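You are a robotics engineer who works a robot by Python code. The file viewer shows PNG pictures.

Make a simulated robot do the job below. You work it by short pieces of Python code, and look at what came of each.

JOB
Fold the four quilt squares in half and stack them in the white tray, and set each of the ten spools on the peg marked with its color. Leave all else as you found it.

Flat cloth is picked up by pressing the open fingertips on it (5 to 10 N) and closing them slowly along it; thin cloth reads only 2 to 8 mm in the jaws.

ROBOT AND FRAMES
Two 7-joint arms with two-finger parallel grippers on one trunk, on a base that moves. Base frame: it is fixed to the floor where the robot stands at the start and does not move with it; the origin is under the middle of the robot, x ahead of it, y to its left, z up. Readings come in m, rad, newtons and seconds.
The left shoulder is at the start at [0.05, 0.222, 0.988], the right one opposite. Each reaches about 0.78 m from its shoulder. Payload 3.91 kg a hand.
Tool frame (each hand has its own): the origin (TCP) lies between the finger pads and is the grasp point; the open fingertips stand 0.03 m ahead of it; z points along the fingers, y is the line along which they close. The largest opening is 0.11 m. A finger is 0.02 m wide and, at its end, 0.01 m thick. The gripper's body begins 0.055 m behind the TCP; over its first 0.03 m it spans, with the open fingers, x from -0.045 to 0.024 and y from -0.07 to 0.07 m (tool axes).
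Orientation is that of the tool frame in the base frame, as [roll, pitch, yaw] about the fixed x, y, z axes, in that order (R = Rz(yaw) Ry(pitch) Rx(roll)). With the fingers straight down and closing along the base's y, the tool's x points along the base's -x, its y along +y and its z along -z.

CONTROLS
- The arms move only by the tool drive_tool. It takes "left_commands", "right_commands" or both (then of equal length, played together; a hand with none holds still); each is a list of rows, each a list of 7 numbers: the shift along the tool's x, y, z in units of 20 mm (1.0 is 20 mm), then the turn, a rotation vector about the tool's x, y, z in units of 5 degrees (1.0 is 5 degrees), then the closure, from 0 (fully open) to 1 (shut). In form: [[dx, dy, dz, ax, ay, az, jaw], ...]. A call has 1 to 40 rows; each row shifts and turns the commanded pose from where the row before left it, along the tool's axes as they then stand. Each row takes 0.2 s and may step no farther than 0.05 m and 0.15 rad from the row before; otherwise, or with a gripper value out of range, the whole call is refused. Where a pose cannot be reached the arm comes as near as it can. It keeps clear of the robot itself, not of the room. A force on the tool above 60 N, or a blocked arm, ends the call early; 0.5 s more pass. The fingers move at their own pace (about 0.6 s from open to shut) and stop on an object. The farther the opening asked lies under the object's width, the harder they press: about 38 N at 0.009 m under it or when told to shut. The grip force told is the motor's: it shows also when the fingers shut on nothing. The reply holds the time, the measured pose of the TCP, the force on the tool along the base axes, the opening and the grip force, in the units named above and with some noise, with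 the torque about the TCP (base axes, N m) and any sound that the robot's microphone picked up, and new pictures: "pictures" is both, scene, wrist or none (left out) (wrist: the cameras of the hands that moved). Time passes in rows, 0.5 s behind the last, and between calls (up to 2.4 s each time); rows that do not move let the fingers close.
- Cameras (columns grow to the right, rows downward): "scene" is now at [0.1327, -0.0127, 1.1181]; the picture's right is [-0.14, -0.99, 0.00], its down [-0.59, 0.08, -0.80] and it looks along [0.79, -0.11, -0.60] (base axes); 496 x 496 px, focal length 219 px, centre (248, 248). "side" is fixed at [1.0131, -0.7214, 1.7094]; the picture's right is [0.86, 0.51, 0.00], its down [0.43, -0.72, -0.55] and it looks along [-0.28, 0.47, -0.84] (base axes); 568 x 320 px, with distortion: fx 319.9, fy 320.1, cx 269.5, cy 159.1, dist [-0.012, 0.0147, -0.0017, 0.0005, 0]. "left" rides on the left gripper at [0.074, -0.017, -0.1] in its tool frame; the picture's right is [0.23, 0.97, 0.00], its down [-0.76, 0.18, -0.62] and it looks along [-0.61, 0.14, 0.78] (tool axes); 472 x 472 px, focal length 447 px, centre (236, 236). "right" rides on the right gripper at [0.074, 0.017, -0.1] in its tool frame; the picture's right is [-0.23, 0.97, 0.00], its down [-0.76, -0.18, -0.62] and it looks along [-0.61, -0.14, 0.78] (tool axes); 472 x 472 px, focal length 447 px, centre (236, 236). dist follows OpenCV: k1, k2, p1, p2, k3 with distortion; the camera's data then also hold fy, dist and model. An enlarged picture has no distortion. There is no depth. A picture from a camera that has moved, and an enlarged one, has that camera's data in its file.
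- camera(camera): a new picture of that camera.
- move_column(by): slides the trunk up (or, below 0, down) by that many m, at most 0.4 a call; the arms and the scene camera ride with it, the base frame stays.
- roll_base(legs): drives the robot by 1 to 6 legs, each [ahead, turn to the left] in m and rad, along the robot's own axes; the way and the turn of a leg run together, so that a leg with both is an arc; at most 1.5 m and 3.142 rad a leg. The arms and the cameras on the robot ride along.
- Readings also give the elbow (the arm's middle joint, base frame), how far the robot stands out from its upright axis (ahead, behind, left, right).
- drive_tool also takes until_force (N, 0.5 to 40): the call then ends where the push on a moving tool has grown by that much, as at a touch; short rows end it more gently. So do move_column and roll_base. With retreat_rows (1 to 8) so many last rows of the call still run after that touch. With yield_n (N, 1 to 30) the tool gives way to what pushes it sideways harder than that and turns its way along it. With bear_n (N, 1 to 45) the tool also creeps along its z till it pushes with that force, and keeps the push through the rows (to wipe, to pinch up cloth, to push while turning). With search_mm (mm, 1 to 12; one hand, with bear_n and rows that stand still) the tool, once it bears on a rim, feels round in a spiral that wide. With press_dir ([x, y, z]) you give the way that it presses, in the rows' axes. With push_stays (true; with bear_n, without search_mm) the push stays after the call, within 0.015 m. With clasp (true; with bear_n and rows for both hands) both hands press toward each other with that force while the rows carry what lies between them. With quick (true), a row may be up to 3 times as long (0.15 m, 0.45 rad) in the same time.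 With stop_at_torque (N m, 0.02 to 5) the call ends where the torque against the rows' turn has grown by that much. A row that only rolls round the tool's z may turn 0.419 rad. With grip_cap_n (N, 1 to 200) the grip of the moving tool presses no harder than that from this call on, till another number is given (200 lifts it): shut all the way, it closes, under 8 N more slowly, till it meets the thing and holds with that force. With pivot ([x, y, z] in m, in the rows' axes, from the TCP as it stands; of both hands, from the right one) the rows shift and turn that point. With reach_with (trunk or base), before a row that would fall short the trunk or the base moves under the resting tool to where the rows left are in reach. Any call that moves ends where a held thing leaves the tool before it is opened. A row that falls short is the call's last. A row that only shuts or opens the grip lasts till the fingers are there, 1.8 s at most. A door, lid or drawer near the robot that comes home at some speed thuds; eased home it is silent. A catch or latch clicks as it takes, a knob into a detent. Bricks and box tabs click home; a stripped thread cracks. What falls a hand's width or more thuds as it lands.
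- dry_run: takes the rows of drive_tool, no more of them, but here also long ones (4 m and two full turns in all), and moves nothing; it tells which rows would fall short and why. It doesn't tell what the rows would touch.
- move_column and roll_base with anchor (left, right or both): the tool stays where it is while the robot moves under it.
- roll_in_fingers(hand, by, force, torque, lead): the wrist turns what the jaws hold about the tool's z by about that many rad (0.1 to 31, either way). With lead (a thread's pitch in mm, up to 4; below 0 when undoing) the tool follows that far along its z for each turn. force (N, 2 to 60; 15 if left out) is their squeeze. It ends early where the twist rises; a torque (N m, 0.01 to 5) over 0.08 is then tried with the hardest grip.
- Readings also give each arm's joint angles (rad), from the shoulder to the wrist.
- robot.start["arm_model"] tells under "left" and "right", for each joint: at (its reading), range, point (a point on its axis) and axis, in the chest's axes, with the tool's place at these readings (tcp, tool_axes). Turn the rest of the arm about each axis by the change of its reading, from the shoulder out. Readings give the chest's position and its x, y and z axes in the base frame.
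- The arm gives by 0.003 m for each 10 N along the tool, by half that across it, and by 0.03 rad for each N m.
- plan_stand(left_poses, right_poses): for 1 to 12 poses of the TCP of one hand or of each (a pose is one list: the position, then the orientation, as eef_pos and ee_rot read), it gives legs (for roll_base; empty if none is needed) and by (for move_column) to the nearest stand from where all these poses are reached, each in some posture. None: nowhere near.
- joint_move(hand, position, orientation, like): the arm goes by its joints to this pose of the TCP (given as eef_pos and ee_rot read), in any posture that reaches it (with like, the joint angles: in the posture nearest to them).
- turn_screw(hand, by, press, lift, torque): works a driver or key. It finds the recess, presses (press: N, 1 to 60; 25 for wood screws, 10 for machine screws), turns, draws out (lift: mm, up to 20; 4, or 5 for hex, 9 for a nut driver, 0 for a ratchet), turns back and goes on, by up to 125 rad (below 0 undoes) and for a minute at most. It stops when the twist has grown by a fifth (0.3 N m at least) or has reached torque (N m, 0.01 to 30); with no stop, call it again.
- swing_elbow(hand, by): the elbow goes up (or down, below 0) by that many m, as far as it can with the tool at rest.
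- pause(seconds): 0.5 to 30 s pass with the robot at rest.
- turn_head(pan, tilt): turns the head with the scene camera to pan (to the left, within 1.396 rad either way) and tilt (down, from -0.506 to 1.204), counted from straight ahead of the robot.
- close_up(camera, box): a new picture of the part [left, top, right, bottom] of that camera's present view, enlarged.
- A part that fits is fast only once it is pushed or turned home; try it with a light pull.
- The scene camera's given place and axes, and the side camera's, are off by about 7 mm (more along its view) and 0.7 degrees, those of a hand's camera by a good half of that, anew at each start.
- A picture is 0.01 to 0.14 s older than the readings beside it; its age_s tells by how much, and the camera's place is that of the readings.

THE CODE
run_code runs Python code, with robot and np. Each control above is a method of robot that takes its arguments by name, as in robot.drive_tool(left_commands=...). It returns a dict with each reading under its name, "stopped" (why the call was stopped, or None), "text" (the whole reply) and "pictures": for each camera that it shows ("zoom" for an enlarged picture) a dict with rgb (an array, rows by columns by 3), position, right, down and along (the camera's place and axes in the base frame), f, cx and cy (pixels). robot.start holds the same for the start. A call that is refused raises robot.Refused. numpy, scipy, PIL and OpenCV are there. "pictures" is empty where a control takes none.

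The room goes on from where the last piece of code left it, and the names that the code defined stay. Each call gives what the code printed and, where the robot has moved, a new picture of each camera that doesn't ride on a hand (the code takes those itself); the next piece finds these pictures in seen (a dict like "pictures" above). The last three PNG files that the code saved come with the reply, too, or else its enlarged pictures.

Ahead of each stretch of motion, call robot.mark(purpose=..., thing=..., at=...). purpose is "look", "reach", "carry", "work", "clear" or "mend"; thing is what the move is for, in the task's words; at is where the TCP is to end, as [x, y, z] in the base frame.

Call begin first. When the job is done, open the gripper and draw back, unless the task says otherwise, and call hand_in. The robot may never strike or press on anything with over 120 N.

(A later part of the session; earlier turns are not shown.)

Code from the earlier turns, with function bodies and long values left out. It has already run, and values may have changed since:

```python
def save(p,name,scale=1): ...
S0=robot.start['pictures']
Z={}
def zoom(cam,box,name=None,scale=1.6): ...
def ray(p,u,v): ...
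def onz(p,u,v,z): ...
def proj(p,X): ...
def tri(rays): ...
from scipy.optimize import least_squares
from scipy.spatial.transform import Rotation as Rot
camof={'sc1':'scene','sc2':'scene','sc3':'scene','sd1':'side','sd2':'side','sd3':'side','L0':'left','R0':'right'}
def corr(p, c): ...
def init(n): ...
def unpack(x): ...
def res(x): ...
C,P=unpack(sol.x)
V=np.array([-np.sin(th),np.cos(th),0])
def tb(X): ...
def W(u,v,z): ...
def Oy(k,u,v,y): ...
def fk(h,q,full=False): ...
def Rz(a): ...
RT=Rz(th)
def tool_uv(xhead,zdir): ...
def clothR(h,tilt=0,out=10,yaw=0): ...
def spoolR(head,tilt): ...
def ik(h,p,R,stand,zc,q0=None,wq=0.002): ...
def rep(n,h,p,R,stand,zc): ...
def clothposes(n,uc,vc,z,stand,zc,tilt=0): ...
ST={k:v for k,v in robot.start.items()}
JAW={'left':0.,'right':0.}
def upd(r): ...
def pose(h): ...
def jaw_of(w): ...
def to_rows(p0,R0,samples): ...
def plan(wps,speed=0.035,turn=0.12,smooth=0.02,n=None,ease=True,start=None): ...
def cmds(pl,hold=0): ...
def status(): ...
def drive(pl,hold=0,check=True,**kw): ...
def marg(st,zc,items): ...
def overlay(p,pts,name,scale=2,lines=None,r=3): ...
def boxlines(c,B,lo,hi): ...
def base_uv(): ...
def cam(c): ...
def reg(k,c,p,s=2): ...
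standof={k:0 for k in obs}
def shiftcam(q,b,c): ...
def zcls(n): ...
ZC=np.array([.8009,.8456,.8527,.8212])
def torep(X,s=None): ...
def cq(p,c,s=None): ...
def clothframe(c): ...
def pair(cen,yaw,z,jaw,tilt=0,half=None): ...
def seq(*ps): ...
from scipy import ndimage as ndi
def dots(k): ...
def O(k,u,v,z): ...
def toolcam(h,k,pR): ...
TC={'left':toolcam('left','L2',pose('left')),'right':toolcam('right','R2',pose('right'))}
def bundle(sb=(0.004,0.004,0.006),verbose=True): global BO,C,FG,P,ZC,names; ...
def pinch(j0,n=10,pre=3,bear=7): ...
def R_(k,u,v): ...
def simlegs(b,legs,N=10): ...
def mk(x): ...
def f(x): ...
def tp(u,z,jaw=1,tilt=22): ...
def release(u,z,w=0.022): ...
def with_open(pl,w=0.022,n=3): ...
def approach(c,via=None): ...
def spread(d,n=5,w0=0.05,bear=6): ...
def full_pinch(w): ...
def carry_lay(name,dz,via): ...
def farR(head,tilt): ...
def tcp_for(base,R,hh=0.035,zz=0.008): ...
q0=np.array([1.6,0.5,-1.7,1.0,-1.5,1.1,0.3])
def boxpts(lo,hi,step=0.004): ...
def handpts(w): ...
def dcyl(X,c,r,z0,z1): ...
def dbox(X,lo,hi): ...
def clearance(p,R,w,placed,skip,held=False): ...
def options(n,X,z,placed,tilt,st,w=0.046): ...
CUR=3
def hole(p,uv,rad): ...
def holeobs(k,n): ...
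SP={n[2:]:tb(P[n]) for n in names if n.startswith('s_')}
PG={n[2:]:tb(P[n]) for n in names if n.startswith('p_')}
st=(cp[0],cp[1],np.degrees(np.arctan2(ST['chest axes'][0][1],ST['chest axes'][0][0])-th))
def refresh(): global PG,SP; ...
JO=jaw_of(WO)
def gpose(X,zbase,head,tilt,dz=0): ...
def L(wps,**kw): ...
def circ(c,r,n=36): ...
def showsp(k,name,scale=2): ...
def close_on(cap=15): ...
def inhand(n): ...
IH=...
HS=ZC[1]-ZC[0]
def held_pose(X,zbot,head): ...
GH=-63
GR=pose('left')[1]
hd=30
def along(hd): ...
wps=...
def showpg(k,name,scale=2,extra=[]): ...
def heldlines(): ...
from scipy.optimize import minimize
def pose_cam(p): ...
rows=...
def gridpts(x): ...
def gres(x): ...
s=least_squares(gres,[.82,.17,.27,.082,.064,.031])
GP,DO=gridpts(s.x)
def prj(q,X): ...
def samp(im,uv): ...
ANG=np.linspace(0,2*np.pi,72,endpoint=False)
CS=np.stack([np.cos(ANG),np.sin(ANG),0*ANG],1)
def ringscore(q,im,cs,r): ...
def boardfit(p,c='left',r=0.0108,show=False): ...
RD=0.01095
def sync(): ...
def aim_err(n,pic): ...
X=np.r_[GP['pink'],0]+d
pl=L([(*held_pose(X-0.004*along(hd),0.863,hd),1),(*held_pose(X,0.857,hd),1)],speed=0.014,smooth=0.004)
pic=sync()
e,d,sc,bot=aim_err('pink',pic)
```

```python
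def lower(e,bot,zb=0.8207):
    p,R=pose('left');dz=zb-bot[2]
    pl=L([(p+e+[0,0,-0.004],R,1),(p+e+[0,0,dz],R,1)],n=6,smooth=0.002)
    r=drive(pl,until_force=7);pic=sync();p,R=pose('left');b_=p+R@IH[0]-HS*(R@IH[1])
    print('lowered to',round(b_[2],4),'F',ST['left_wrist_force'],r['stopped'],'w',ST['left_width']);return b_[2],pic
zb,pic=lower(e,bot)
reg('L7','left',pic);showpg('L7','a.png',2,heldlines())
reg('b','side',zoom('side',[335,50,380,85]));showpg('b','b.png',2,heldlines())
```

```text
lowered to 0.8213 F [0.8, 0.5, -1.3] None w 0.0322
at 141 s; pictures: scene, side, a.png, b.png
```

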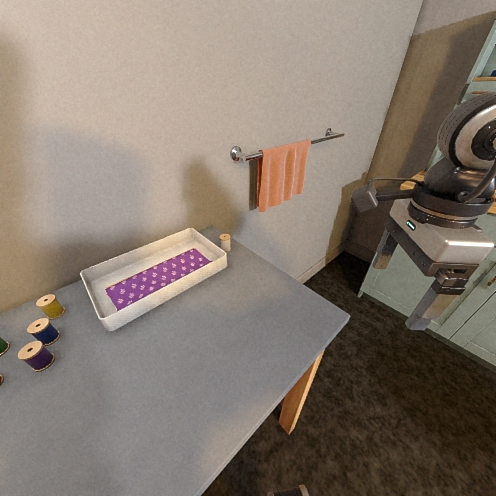

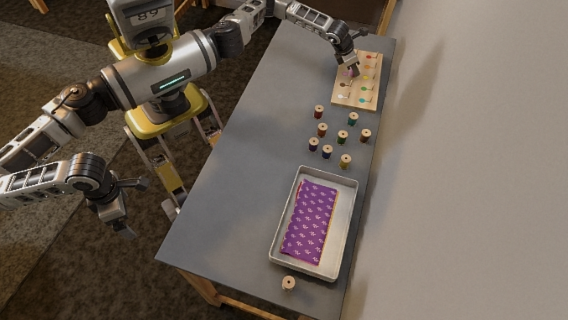

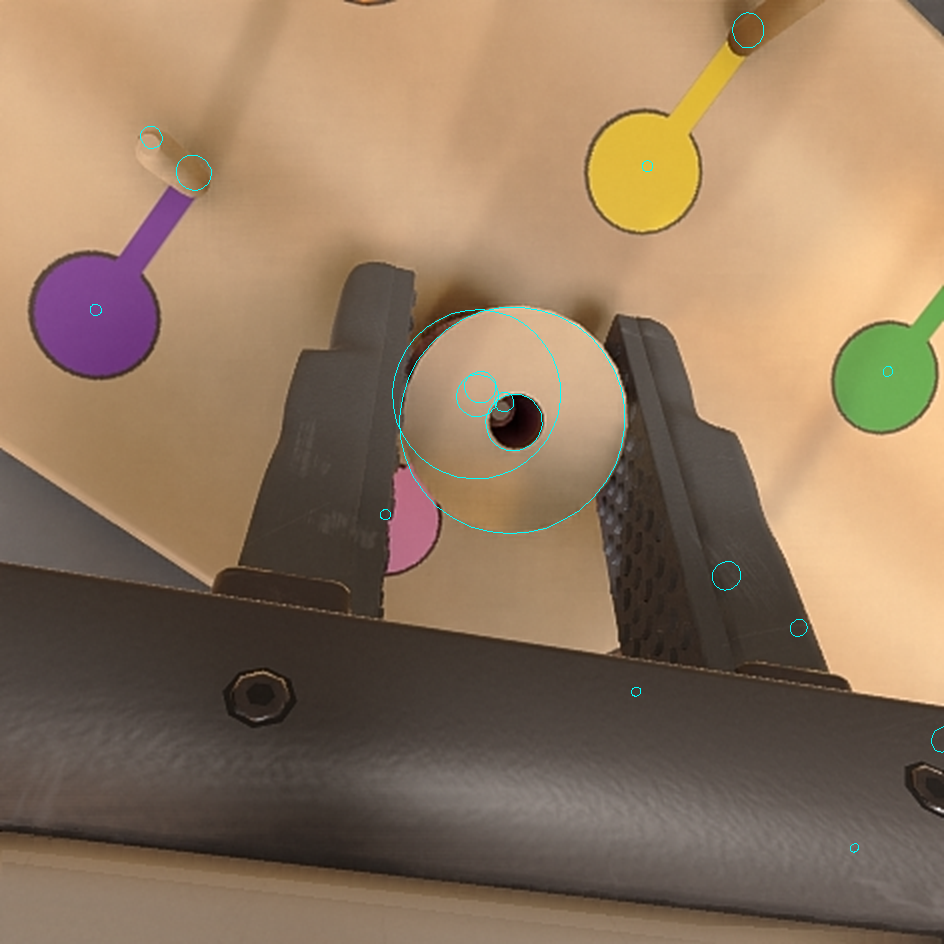

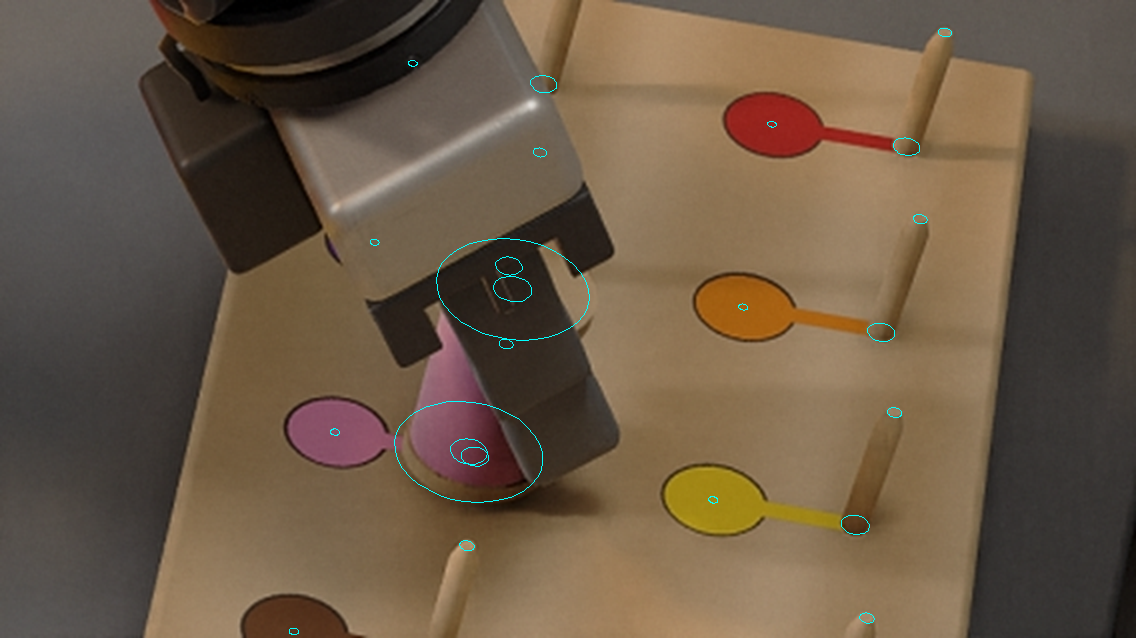

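```python
BODY=np.r_[boxpts([-.024,-.07,-.1],[.024,.07,-.055],.008),boxpts([-.045,-.018,-.095],[-.024,.018,-.055],.006),boxpts([-.045,-.045,-.235],[.045,.045,-.1],.02),
   TC['left']['position']+np.array([0,-0.005,0])+boxpts(np.array([-.016,-.016,-.03]),np.array([.016,.016,0.002]),.008)@np.stack([TC['left']['right'],TC['left']['down'],TC['left']['along']])]
SH=np.array([st[0],st[1],1.088])+Rz(np.radians(st[2]))@[.05,.222,0]
def options(n,X,z,placed,tilt,w=0.043):
    h0=np.degrees(np.arctan2(X[1]-SH[1],X[0]-SH[0]));out=[]
    for dh in(-45,-35,-25,-15,-8,0,10,20):
        R=farR(h0+dh,tilt);p=tcp_for([X[0],X[1],z],R);c,k=clearance(p,R,w,placed,n)
        s=ik('left',p,R,st,1.088,q0);ok=s['err']<0.001 and s['d']<0.577
        out.append((round(min(c/0.014,1)+min(s['m']/0.3,1)+0.1*min(c/.025,1)-abs(dh+10)/400,3) if ok else -9,round(h0+dh),round(c*1000),k,round(float(s['m']),2),int(s['j']),round(float(s['d']),3)))
    return max(out)
order=['white','purple','orange','red','blue','green','yellow','teal','brown'];placed=['pink'];PLAN={}
for n in order:
    best=None
    for tilt in((34,37,40) if n=='white' else (16,22,28)):
        a,b_=options(n,SP[n],.8,placed,tilt),options(n,PG[n],.82,placed,tilt)
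        sc=min(a[0],b_[0])+0.2*(a[0]+b_[0])
        if best is None or sc>best[0]: best=(sc,tilt,a,b_)
    print(n,best[1],best[2][1:],best[3][1:]);PLAN[n]=(best[1],best[2][1],best[3][1]);placed.append(n)
```

```text
white 37 (-71, 8, 'tray', 0.35, 2, 0.575) (13, 24, 'pbrown', 0.38, 4, 0.317)
purple 16 (-26, 16, 'sorange', 0.3, 4, 0.298) (52, 17, 'Spink', 0.56, 2, 0.464)
orange 16 (-21, 32, 'sred', 0.3, 4, 0.298) (29, 22, 'pyellow', 0.82, 2, 0.53)
red 16 (-37, 65, 'Swhite', 0.24, 4, 0.284) (52, 18, 'Sorange', 0.61, 4, 0.568)
blue 16 (-25, 30, 'sgreen', 0.51, 4, 0.35) (47, 15, 'Spurple', 0.57, 2, 0.505)
green 22 (-14, 33, 'sbrown', 0.51, 4, 0.35) (17, 22, 'pteal', 0.78, 2, 0.454)
yellow 16 (-25, 27, 'wall', 0.76, 3, 0.416) (51, 17, 'Sgreen', 0.72, 6, 0.502)
teal 16 (-1, 29, 'Swhite', 0.68, 4, 0.387) (38, 13, 'Sgreen', 0.68, 6, 0.456)
brown 28 (-9, 19, 'wall', 0.75, 4, 0.404) (49, 11, 'Swhite', 0.59, 4, 0.367)
at 141 s; pictures: none, as the robot has not moved
```

```python
reg('w','scene',zoom('scene',[280,220,370,310]));standof['w']=3
overlay(cq(Z['w'],'scene'),[],'w.png',1.6,[[W(u,-.9,0),W(u,-1.8,0)] for u in(.5,.53,.56)])
def polar(pA,hA,pB,hB,zmid,rmin=0.37):
    """via points (table coords xy, heading) between two places, swinging round the shoulder"""
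    a=np.array(pA[:2])-SH[:2];b_=np.array(pB[:2])-SH[:2];out=[]
    D=np.linalg.norm(a-b_);K=int(D/0.12)
    for i in range(1,K+1):
        t=i/(K+1);x=a*(1-t)+b_*t;r=np.linalg.norm(x)
        rm=min(rmin,np.linalg.norm(a)*(1-t)+np.linalg.norm(b_)*t)
        if r<rm: x*=rm/r
        out.append((x+SH[:2],hA*(1-t)+hB*t,t))
    return out
STATE={'head':30,'tilt':30}
def go_over(n,prev):
    tilt,hd,_=PLAN[n];p0,R0=pose('left');h0,t0=STATE['head'],STATE['tilt']
    p,R=gpose(P['s_'+n],0.8,hd,tilt,0.042)
    w=[(p0+[0,0,0.052],R0,JO)];A=tb(p0);B=tb(p)
    for x,h,t in polar(A,h0,B,hd,0):
        w.append((W(*x,0.922),RT@farR(h,t0*(1-t)+tilt*t),JO))
    w+=[(p+[0,0,0.022],R,JO),(p,R,JO)]
    pl=L(w,speed=0.04,turn=0.13,smooth=0.011)
    s=[(p0,R0,JO)]*2+[(a,b_,JO) for a,b_,_ in pl['left']]
    d=robot.dry_run(**cmds({'left':s}))
    if 'every row is in reach' not in d['text']: print(d['text']);raise RuntimeError('short')
    k=next(i for i,x in enumerate(s) if x[0][2]>p0[2]+0.04)+1
    robot.mark(purpose='clear',thing=prev+' spool',at=list(s[k-1][0]))
    c=cmds({'left':s})['left_commands']
    r=upd(robot.drive_tool(left_commands=c[:k],pictures='none'));JAW['left']=JO
    if r['stopped']: print(r['text']);raise RuntimeError('stop')
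    robot.mark(purpose='reach',thing=n+' spool',at=list(p-[0,0,.042]))
    r=upd(robot.drive_tool(left_commands=c[k:]+[[0,0,0,0,0,0,JO]],pictures='none'))
    if r['stopped']: print(r['text']);raise RuntimeError('stop')
    STATE.update(head=hd,tilt=tilt)
    reg('hov','left',sync());standof['hov']=CUR
    uv=holeobs('hov',n);X=O('hov',*uv,ZC[1]);print(n,'seen off by',(tb(X)-SP[n])*1000,'rows',len(s),'q',ST['left_joint angles'])
    return X
XS=go_over('white','pink');showsp('hov','a.png',1.6)
reg('b','side',zoom('side',[320,40,390,115]));showpg('b','b.png',2)
```

```text
white seen off by [-0.4763 -0.9291  0.    ] rows 27 q [1.468, -0.021, -1.587, 0.611, -1.606, 0.84, -0.023]
at 147 s; pictures: scene, side, w.png, a.png, b.png
```

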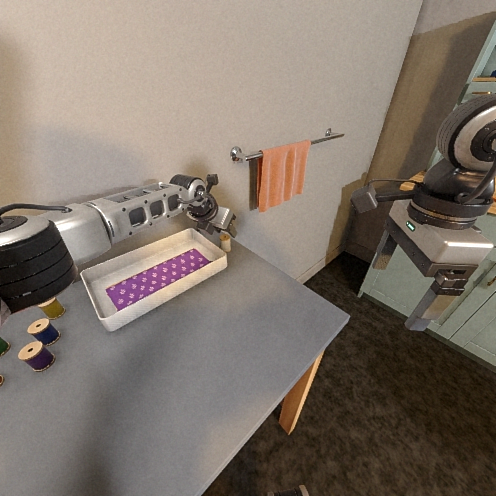

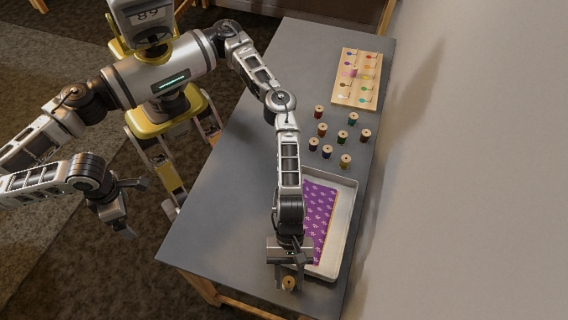

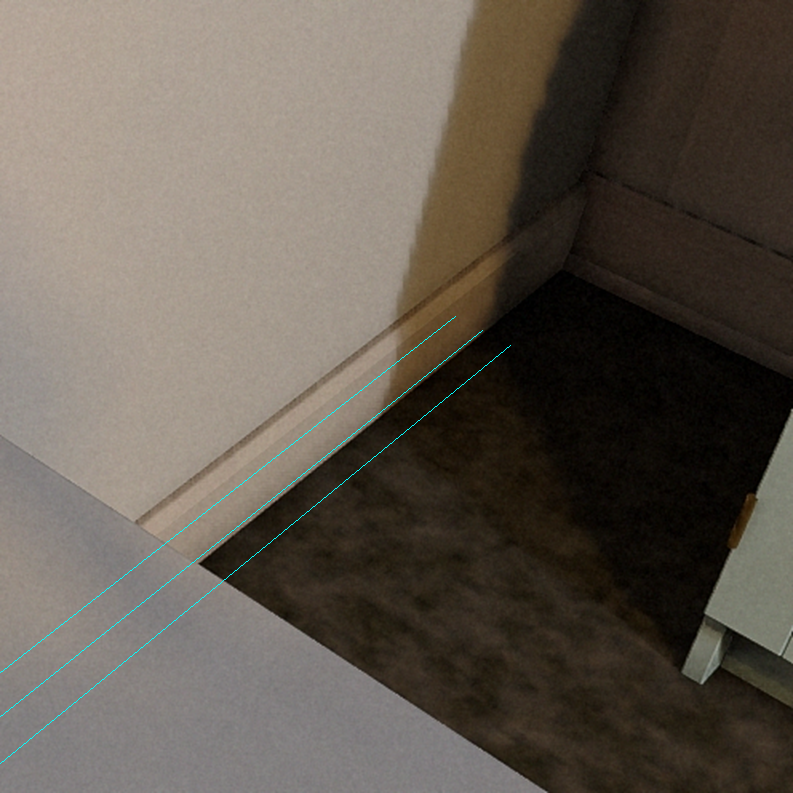

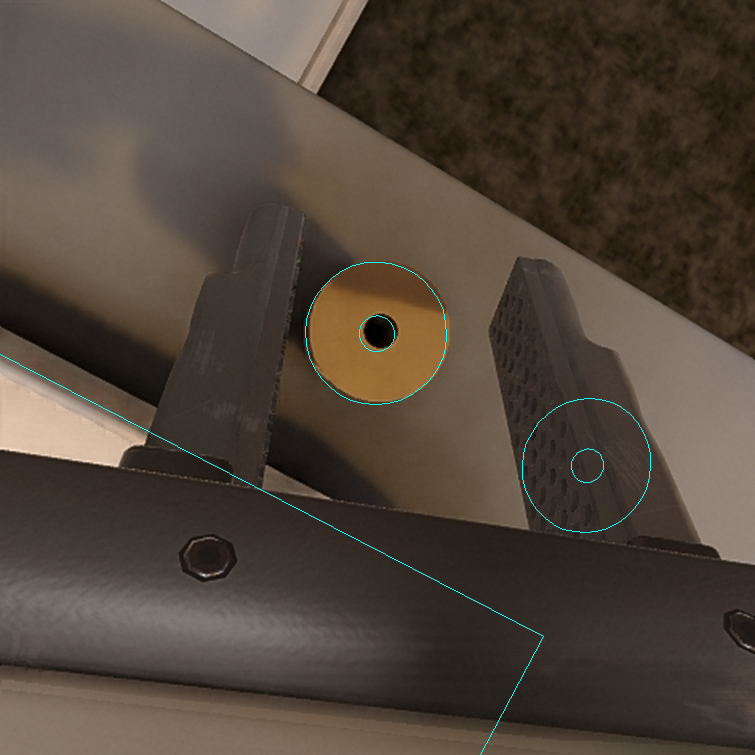

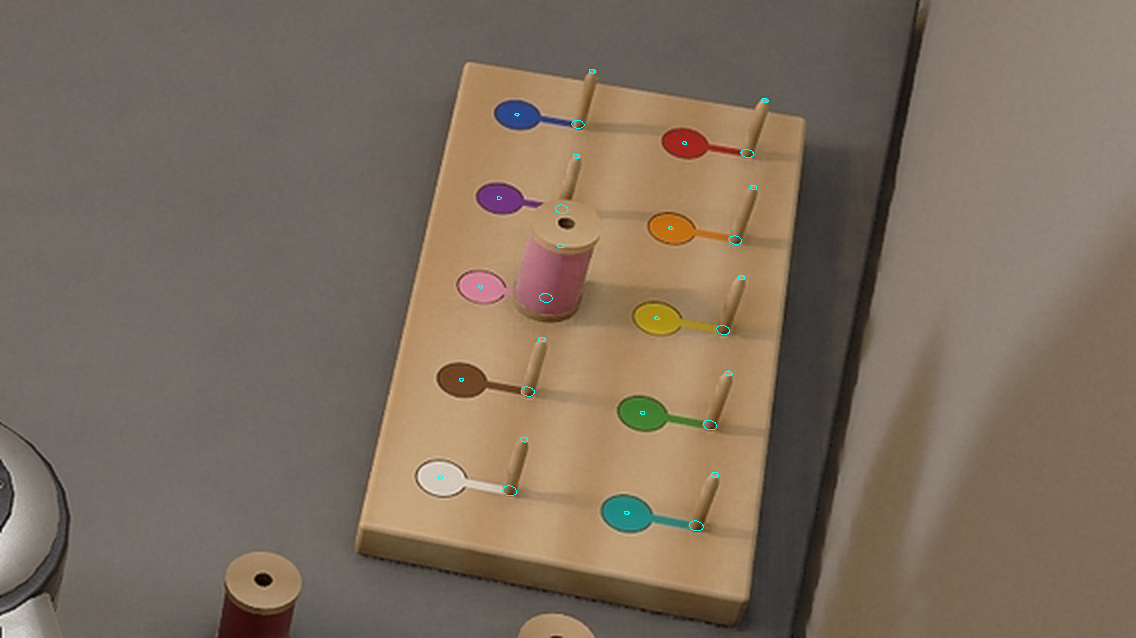

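```python
DB=np.array([-0.0013,-0.001,0])
def grasp(n,X):
    global IH,GH,GR
    tilt,hd,_=PLAN[n];p,R=gpose(X,0.8,hd,tilt)
    r=drive(L([(p,R,JO)],speed=0.016),until_force=9)
    if r['stopped']: raise RuntimeError('touch on the way down')
    close_on();sync();IH=inhand(n);GH=hd;GR=pose('left')[1]
    print(n,'gripped w',ST['left_width'],'g',ST['left_grip_force'],'in hand',IH[0]*1000,'px',np.round(IH[2],1),'moved',(IH[3]-X)*1000)
    if not(0.029<ST['left_width']<0.034) or abs(IH[0][1])>0.0015: raise RuntimeError('odd grip')
def carry(n):
    tilt,h0,hd=PLAN[n];X=np.r_[GP[n],0]+DB
    w=[(*held_pose(IH[3],0.872,h0),1)]
    for x,h,t in polar(SP[n],h0,tb(X),hd,0): w.append((*held_pose(W(*x,0),0.89,h),1))
    w+=[(*held_pose(X,0.887,hd),1),(*held_pose(X,0.8575,hd),1)]
    pl=L(w,speed=0.038,turn=0.13,smooth=0.011)
    robot.mark(purpose='carry',thing=n+' spool',at=list(held_pose(X,0.821,hd)[0]))
    r=drive(pl,hold=2)
    if r['stopped']: raise RuntimeError('stop')
    STATE.update(head=hd)
    return check(n)
def check(n):
    pic=sync();e,d,sc,bot=aim_err(n,pic)
    uv=hole(pic,np.array(IH[2])/2,14)
    print(n,'aim error',e*1000,'board',d*1000,'score',round(sc),'bottom z',round(bot[2],4),'hole shift px',np.round(uv*2-IH[2],1),'w',ST['left_width'],'q',ST['left_joint angles'])
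    reg('L7','left',pic);standof['L7']=CUR
    return e,d,sc,bot,np.linalg.norm(uv*2-IH[2])
def views(n):
    showpg('L7','a.png',1.6,heldlines())
    c=proj(corr(S0['side'],C['side']),np.r_[GP[n],0.85])
    reg('b','side',zoom('side',[c[0]-25,c[1]-16,c[0]+25,c[1]+16]));showpg('b','b.png',1.8,heldlines())
grasp('white',XS)
e,d,sc,bot,sh_=carry('white');views('white')
```

```text
white gripped w 0.031 g 14.6 in hand [ 4.8204 -0.2144  0.095 ] px [517.  425.6] moved [0.296  0.8135 0.    ]
white aim error [ 3.2575  0.704  -0.    ] board [-1.1374 -0.6265  0.    ] score 86 bottom z 0.8552 hole shift px [ 0.5 -5. ] w 0.0307 q [1.801, 2.098, -1.848, 2.169, -2.239, 1.194, 1.016]
at 156 s; pictures: scene, side, a.png, b.png
```

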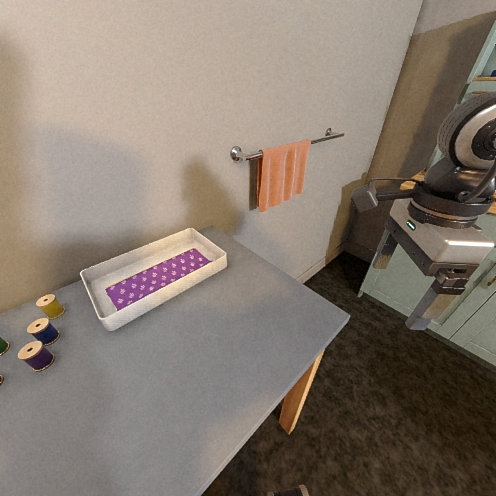

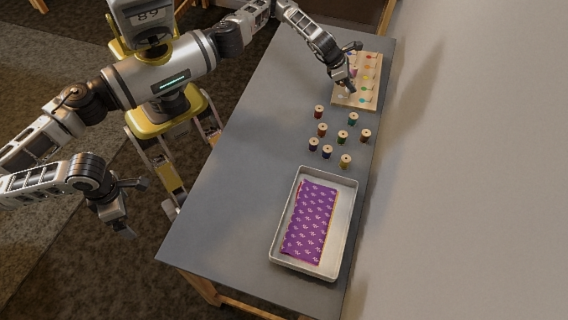

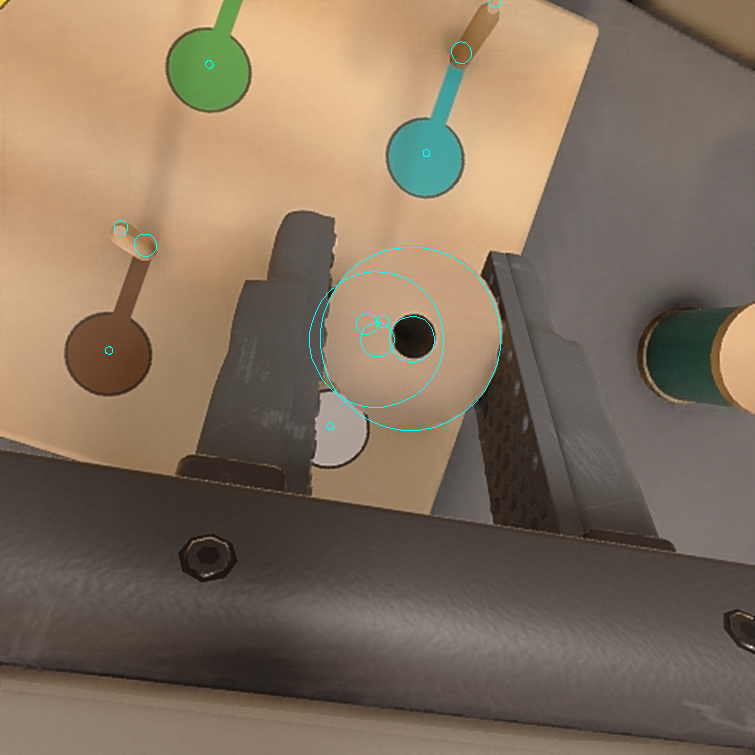

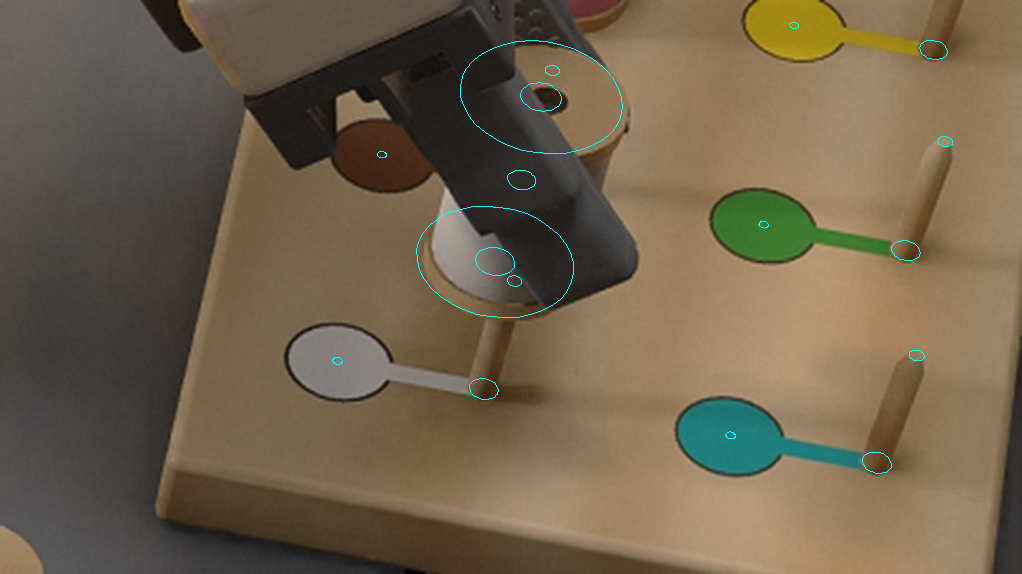

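```python
def lower(e,bot,zb=0.8207):
    p,R=pose('left');dz=zb-bot[2];z1=min(0,0.8545-bot[2])
    s=[(p+e+[0,0,z1],R,1)]+[(p+e+[0,0,z1+(dz-z1)*t],R,1) for t in(0.12,0.3,0.55,0.8,0.95,1)]
    r=drive({'left':s},until_force=7);pic=sync();p,R=pose('left');b_=p+R@IH[0]-HS*(R@IH[1])
    uv=hole(pic,np.array(IH[2])/2,14);shift=np.linalg.norm(uv*2-IH[2]) if uv is not None else 99
    print('lowered to',round(b_[2],4),'F',ST['left_wrist_force'],r['stopped'],'w',ST['left_width'],'hole shift',round(shift,1))
    reg('L7','left',pic);standof['L7']=CUR
    return b_[2],shift
zb,sh_=lower(e,bot);views('white')
```

```text
lowered to 0.8206 F [0.6, 1.6, -3.0] None w 0.0307 hole shift 5.7
at 158 s; pictures: scene, side, a.png, b.png
```

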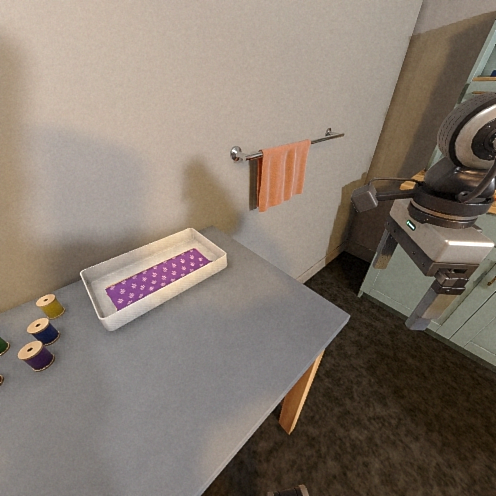

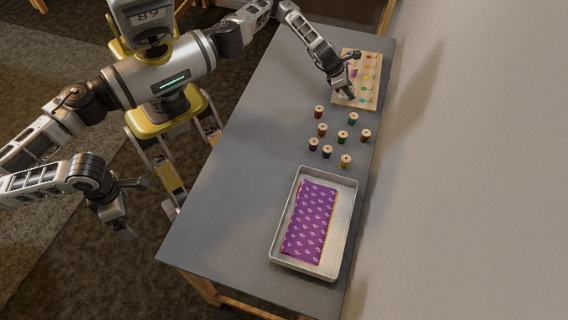

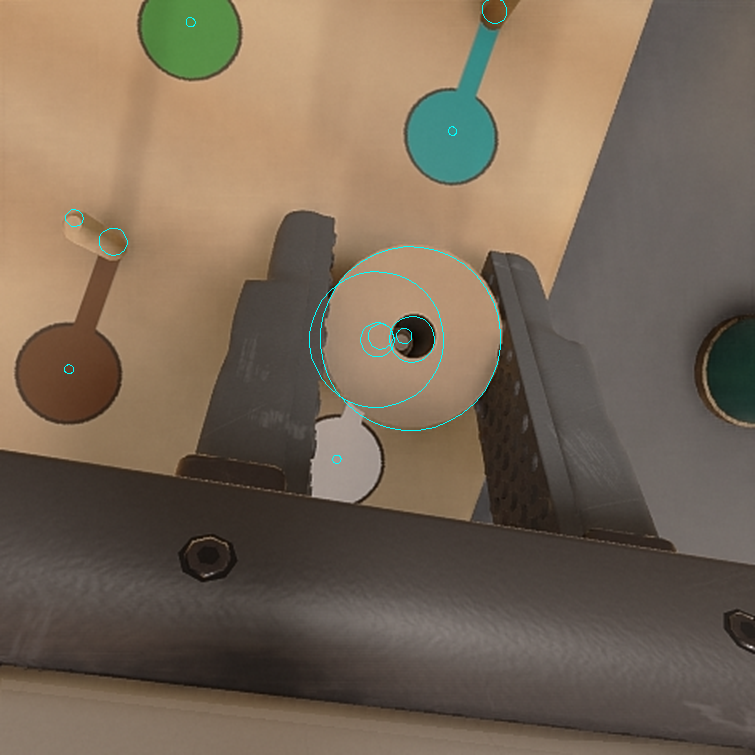

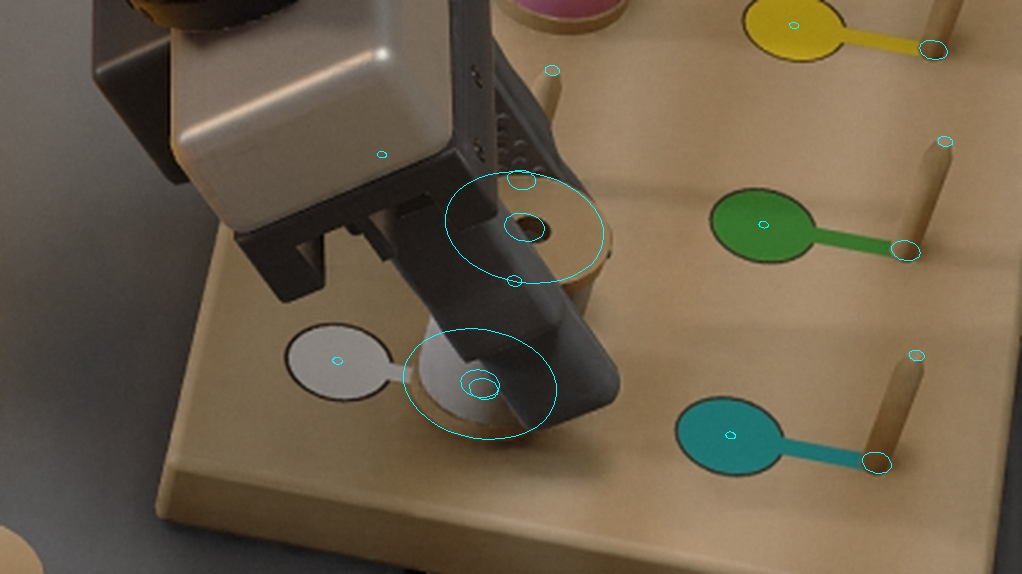

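```python
pl_=['pink','white','purple','orange','red','blue','green']
for n in('yellow','teal'):
    a,b_=options(n,SP[n],.8,pl_,22),options(n,PG[n],.82,pl_,22);print(n,a,b_);PLAN[n]=(22,a[1],b_[1]);pl_.append(n)
def do(n,prev):
    X=go_over(n,prev)
    if np.linalg.norm(tb(X)-SP[n])>0.003: showsp('hov','a.png',1.6);raise RuntimeError('spool not where expected')
    grasp(n,X)
    e,d,sc,bot,sh_=carry(n)
    if sc<30 or np.linalg.norm(e)>0.005 or sh_>9 or np.linalg.norm(d-DB)>0.002 or bot[2]<0.853:
        views(n);print('HOVER: look first');return e,bot
    lower(e,bot);views(n)
out=do('purple','white')
```

```text
yellow (2.095, -25, 31, 'tray', 0.73, 4, 0.398) (np.float64(1.983), 51, 15, 'Sgreen', 0.77, 6, 0.484)
teal (2.095, -1, 26, 'Swhite', 0.6, 4, 0.369) (np.float64(1.793), 38, 12, 'Sgreen', 0.71, 6, 0.438)
purple seen off by [-0.8253  0.2248  0.    ] rows 13 q [1.744, 1.381, -1.845, 2.227, -1.852, 1.325, 1.028]
purple gripped w 0.0322 g 15.1 in hand [ 1.6956 -0.6692 -0.8077] px [508.4 446.4] moved [-0.0027  1.6439  0.    ]
purple aim error [ 1.3148  0.5148 -0.    ] board [-1.4643 -1.4638  0.    ] score 121 bottom z 0.8575 hole shift px [ 4.  -5.5] w 0.0319 q [1.887, 2.033, -1.71, 1.463, -1.941, 1.529, 0.92]
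lowered to 0.8209 F [1.9, 0.6, -1.8] None w 0.0319 hole shift 9.1
at 171 s; pictures: scene, side, a.png, b.png
```

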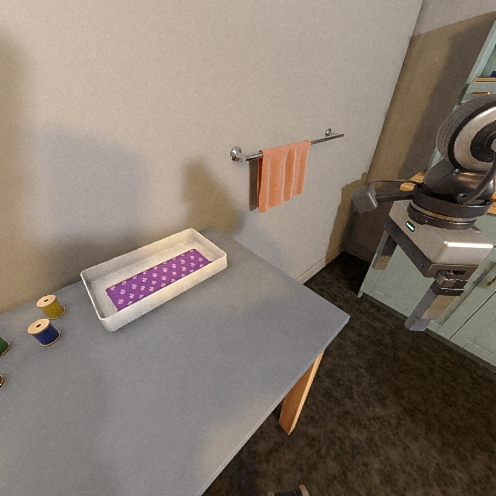

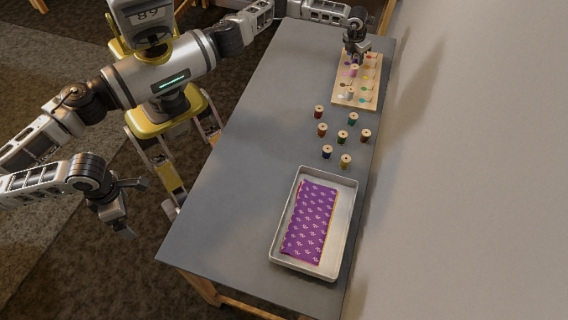

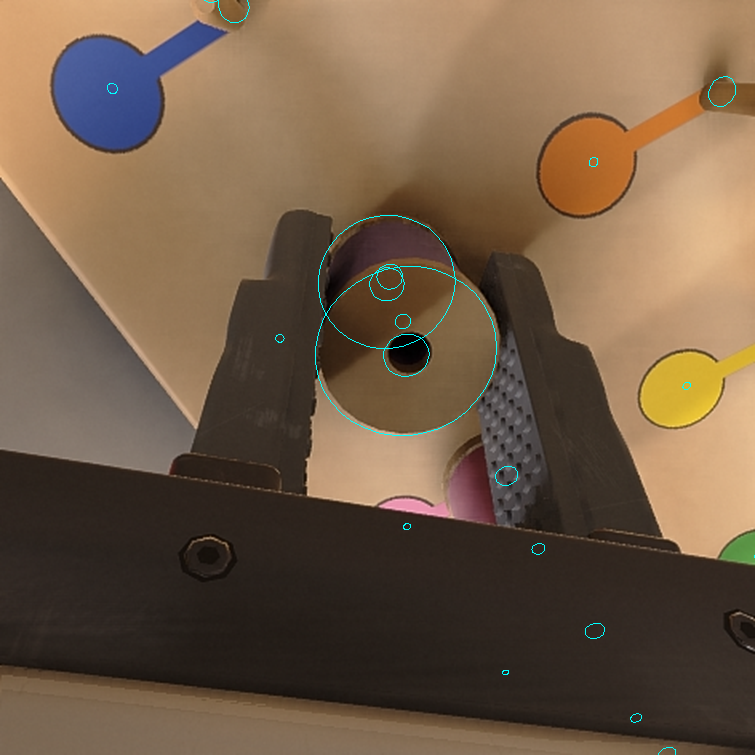

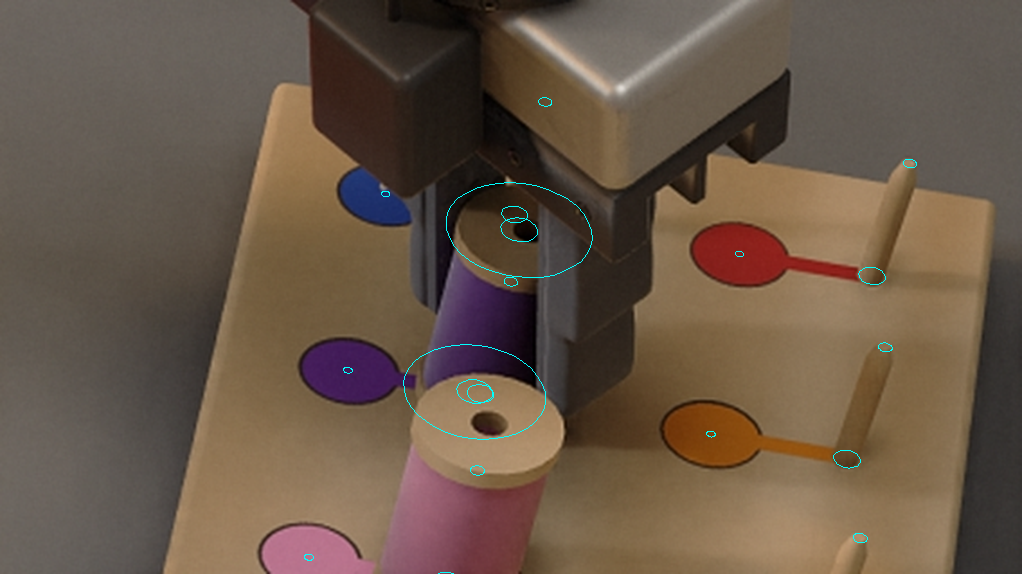

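```python
def check(n):
    global IH
    pic=sync();uv=hole(pic,np.array(IH[2])/2,14);shift=uv*2-IH[2]
    o,dd=ray(corr(TC['left'],C['left']),*uv);c=o+dd*((IH[0]-o)@IH[1])/(dd@IH[1])
    if np.linalg.norm(shift)<9: IH=(c,IH[1],tuple(uv*2),IH[3])
    e,d,sc,bot=aim_err(n,pic)
    print(n,'aim error',e*1000,'board',d*1000,'score',round(sc),'bottom z',round(bot[2],4),'hole shift px',np.round(shift,1),'w',ST['left_width'],'q',ST['left_joint angles'])
    reg('L7','left',pic);standof['L7']=CUR
    return e,d,sc,bot,np.linalg.norm(shift)
out=do('orange','purple')
```

```text
orange seen off by [-1.2966  0.1584  0.    ] rows 16 q [1.735, 1.623, -1.82, 2.225, -1.848, 1.328, 0.862]
orange gripped w 0.0301 g 15.7 in hand [ 1.6523 -0.3791 -1.4869] px [510.5 449.9] moved [-0.7642  0.5892  0.    ]
orange aim error [ 0.2863 -0.9002 -0.    ] board [-1.2272 -1.1332  0.    ] score 50 bottom z 0.8574 hole shift px [ 2.8 -8.5] w 0.0301 q [1.845, 1.766, -1.765, 1.035, -1.754, 1.347, 0.384]
lowered to 0.8202 F [0.3, -0.2, -1.5] None w 0.0301 hole shift 0.0
at 184 s; pictures: scene, side, a.png, b.png
```

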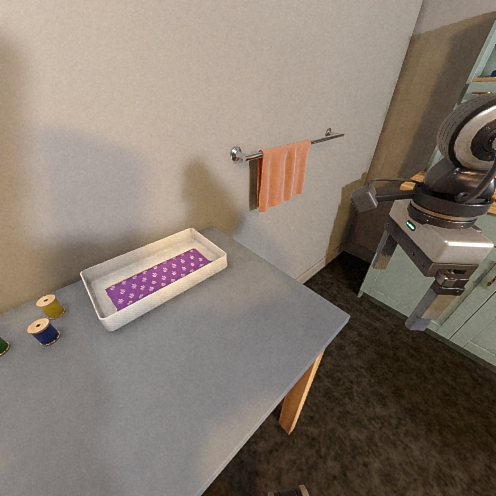

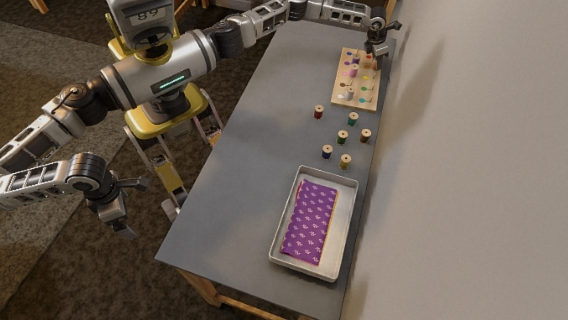

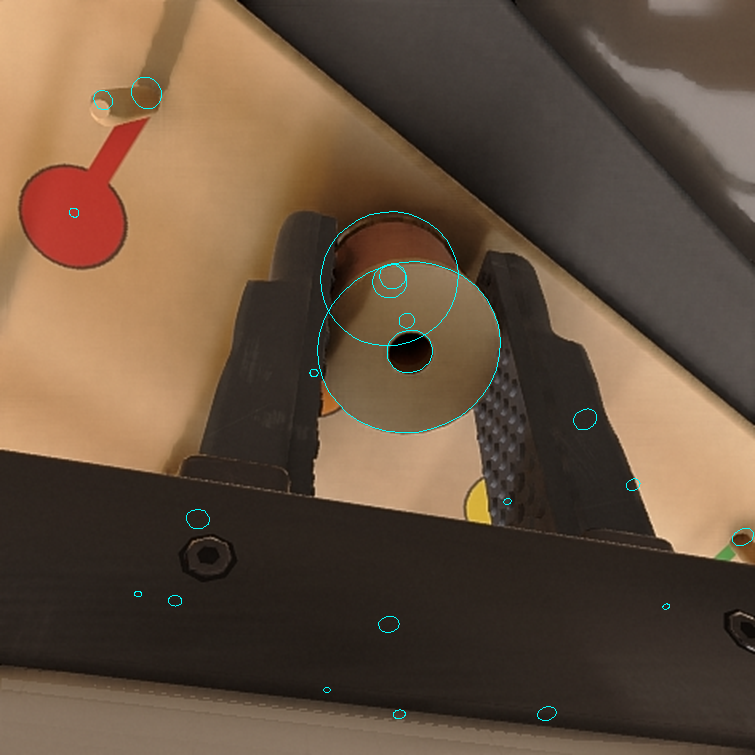

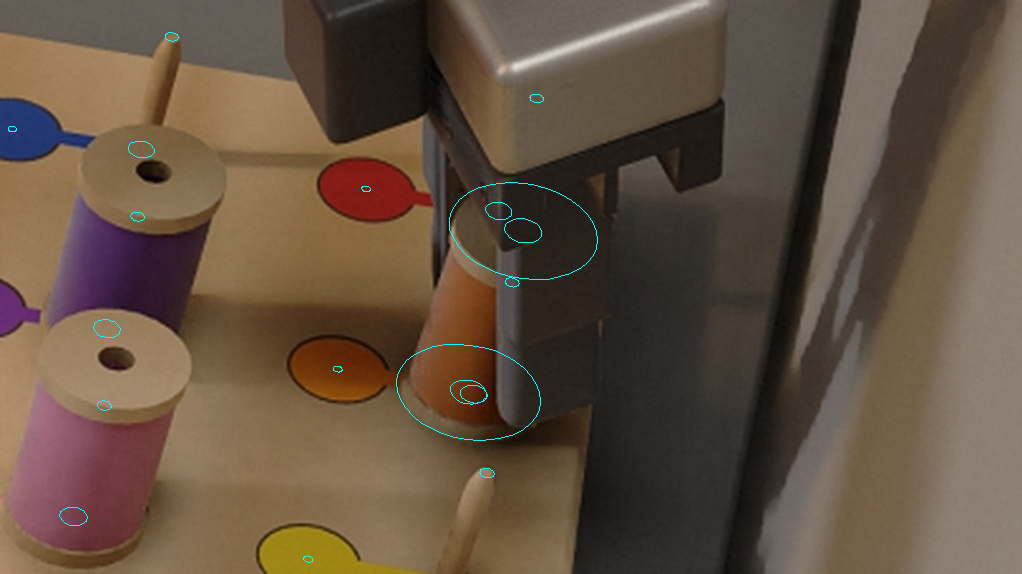

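```python
def check(n):
    pic=sync();uv=hole(pic,np.array(IH[2])/2,14);shift=uv*2-IH[2]
    o,dd=ray(corr(TC['left'],C['left']),*uv);c=o+dd*((IH[0]-o)@IH[1])/(dd@IH[1])
    e,d,sc,bot=aim_err(n,pic);R=pose('left')[1]
    if np.linalg.norm(shift)<13:
        m=c-IH[0];ey=np.array([0,m[1],0]);adj=R@(ey-0.5*(m-ey))*[1,1,0];e=e-adj
    print(n,'aim error',e*1000,'board',d*1000,'score',round(sc),'bottom z',round(bot[2],4),'hole shift px',np.round(shift,1),'w',ST['left_width'],'q',ST['left_joint angles'])
    reg('L7','left',pic);standof['L7']=CUR
    return e,d,sc,bot,np.linalg.norm(shift)
def do(n,prev):
    X=go_over(n,prev)
    if np.linalg.norm(tb(X)-SP[n])>0.003: showsp('hov','a.png',1.6);raise RuntimeError('spool not where expected')
    grasp(n,X);showsp('tmp','g.png',1.6)
    e,d,sc,bot,sh_=carry(n)
    if sc<25 or np.linalg.norm(e)>0.005 or sh_>13 or np.linalg.norm(d-DB)>0.002 or bot[2]<0.853:
        views(n);print('HOVER: look first');return e,bot
    lower(e,bot);views(n)
out=do('red','orange')
```

```text
red seen off by [-0.5608 -0.1367  0.    ] rows 15 q [1.869, 1.998, -1.873, 2.288, -1.758, 1.361, 0.258]
red gripped w 0.0322 g 14.6 in hand [ 1.4202 -0.1625 -1.2347] px [511.5 450.3] moved [-1.0367  0.6244  0.    ]
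red aim error [ 1.5514 -0.2301 -0.    ] board [-1.1545 -1.4748  0.    ] score 47 bottom z 0.8586 hole shift px [-17.  -17.4] w 0.0319 q [1.787, 1.646, -1.761, 0.675, -1.738, 1.328, 0.553]
HOVER: look first
at 195 s; pictures: scene, side, g.png, a.png, b.png
```

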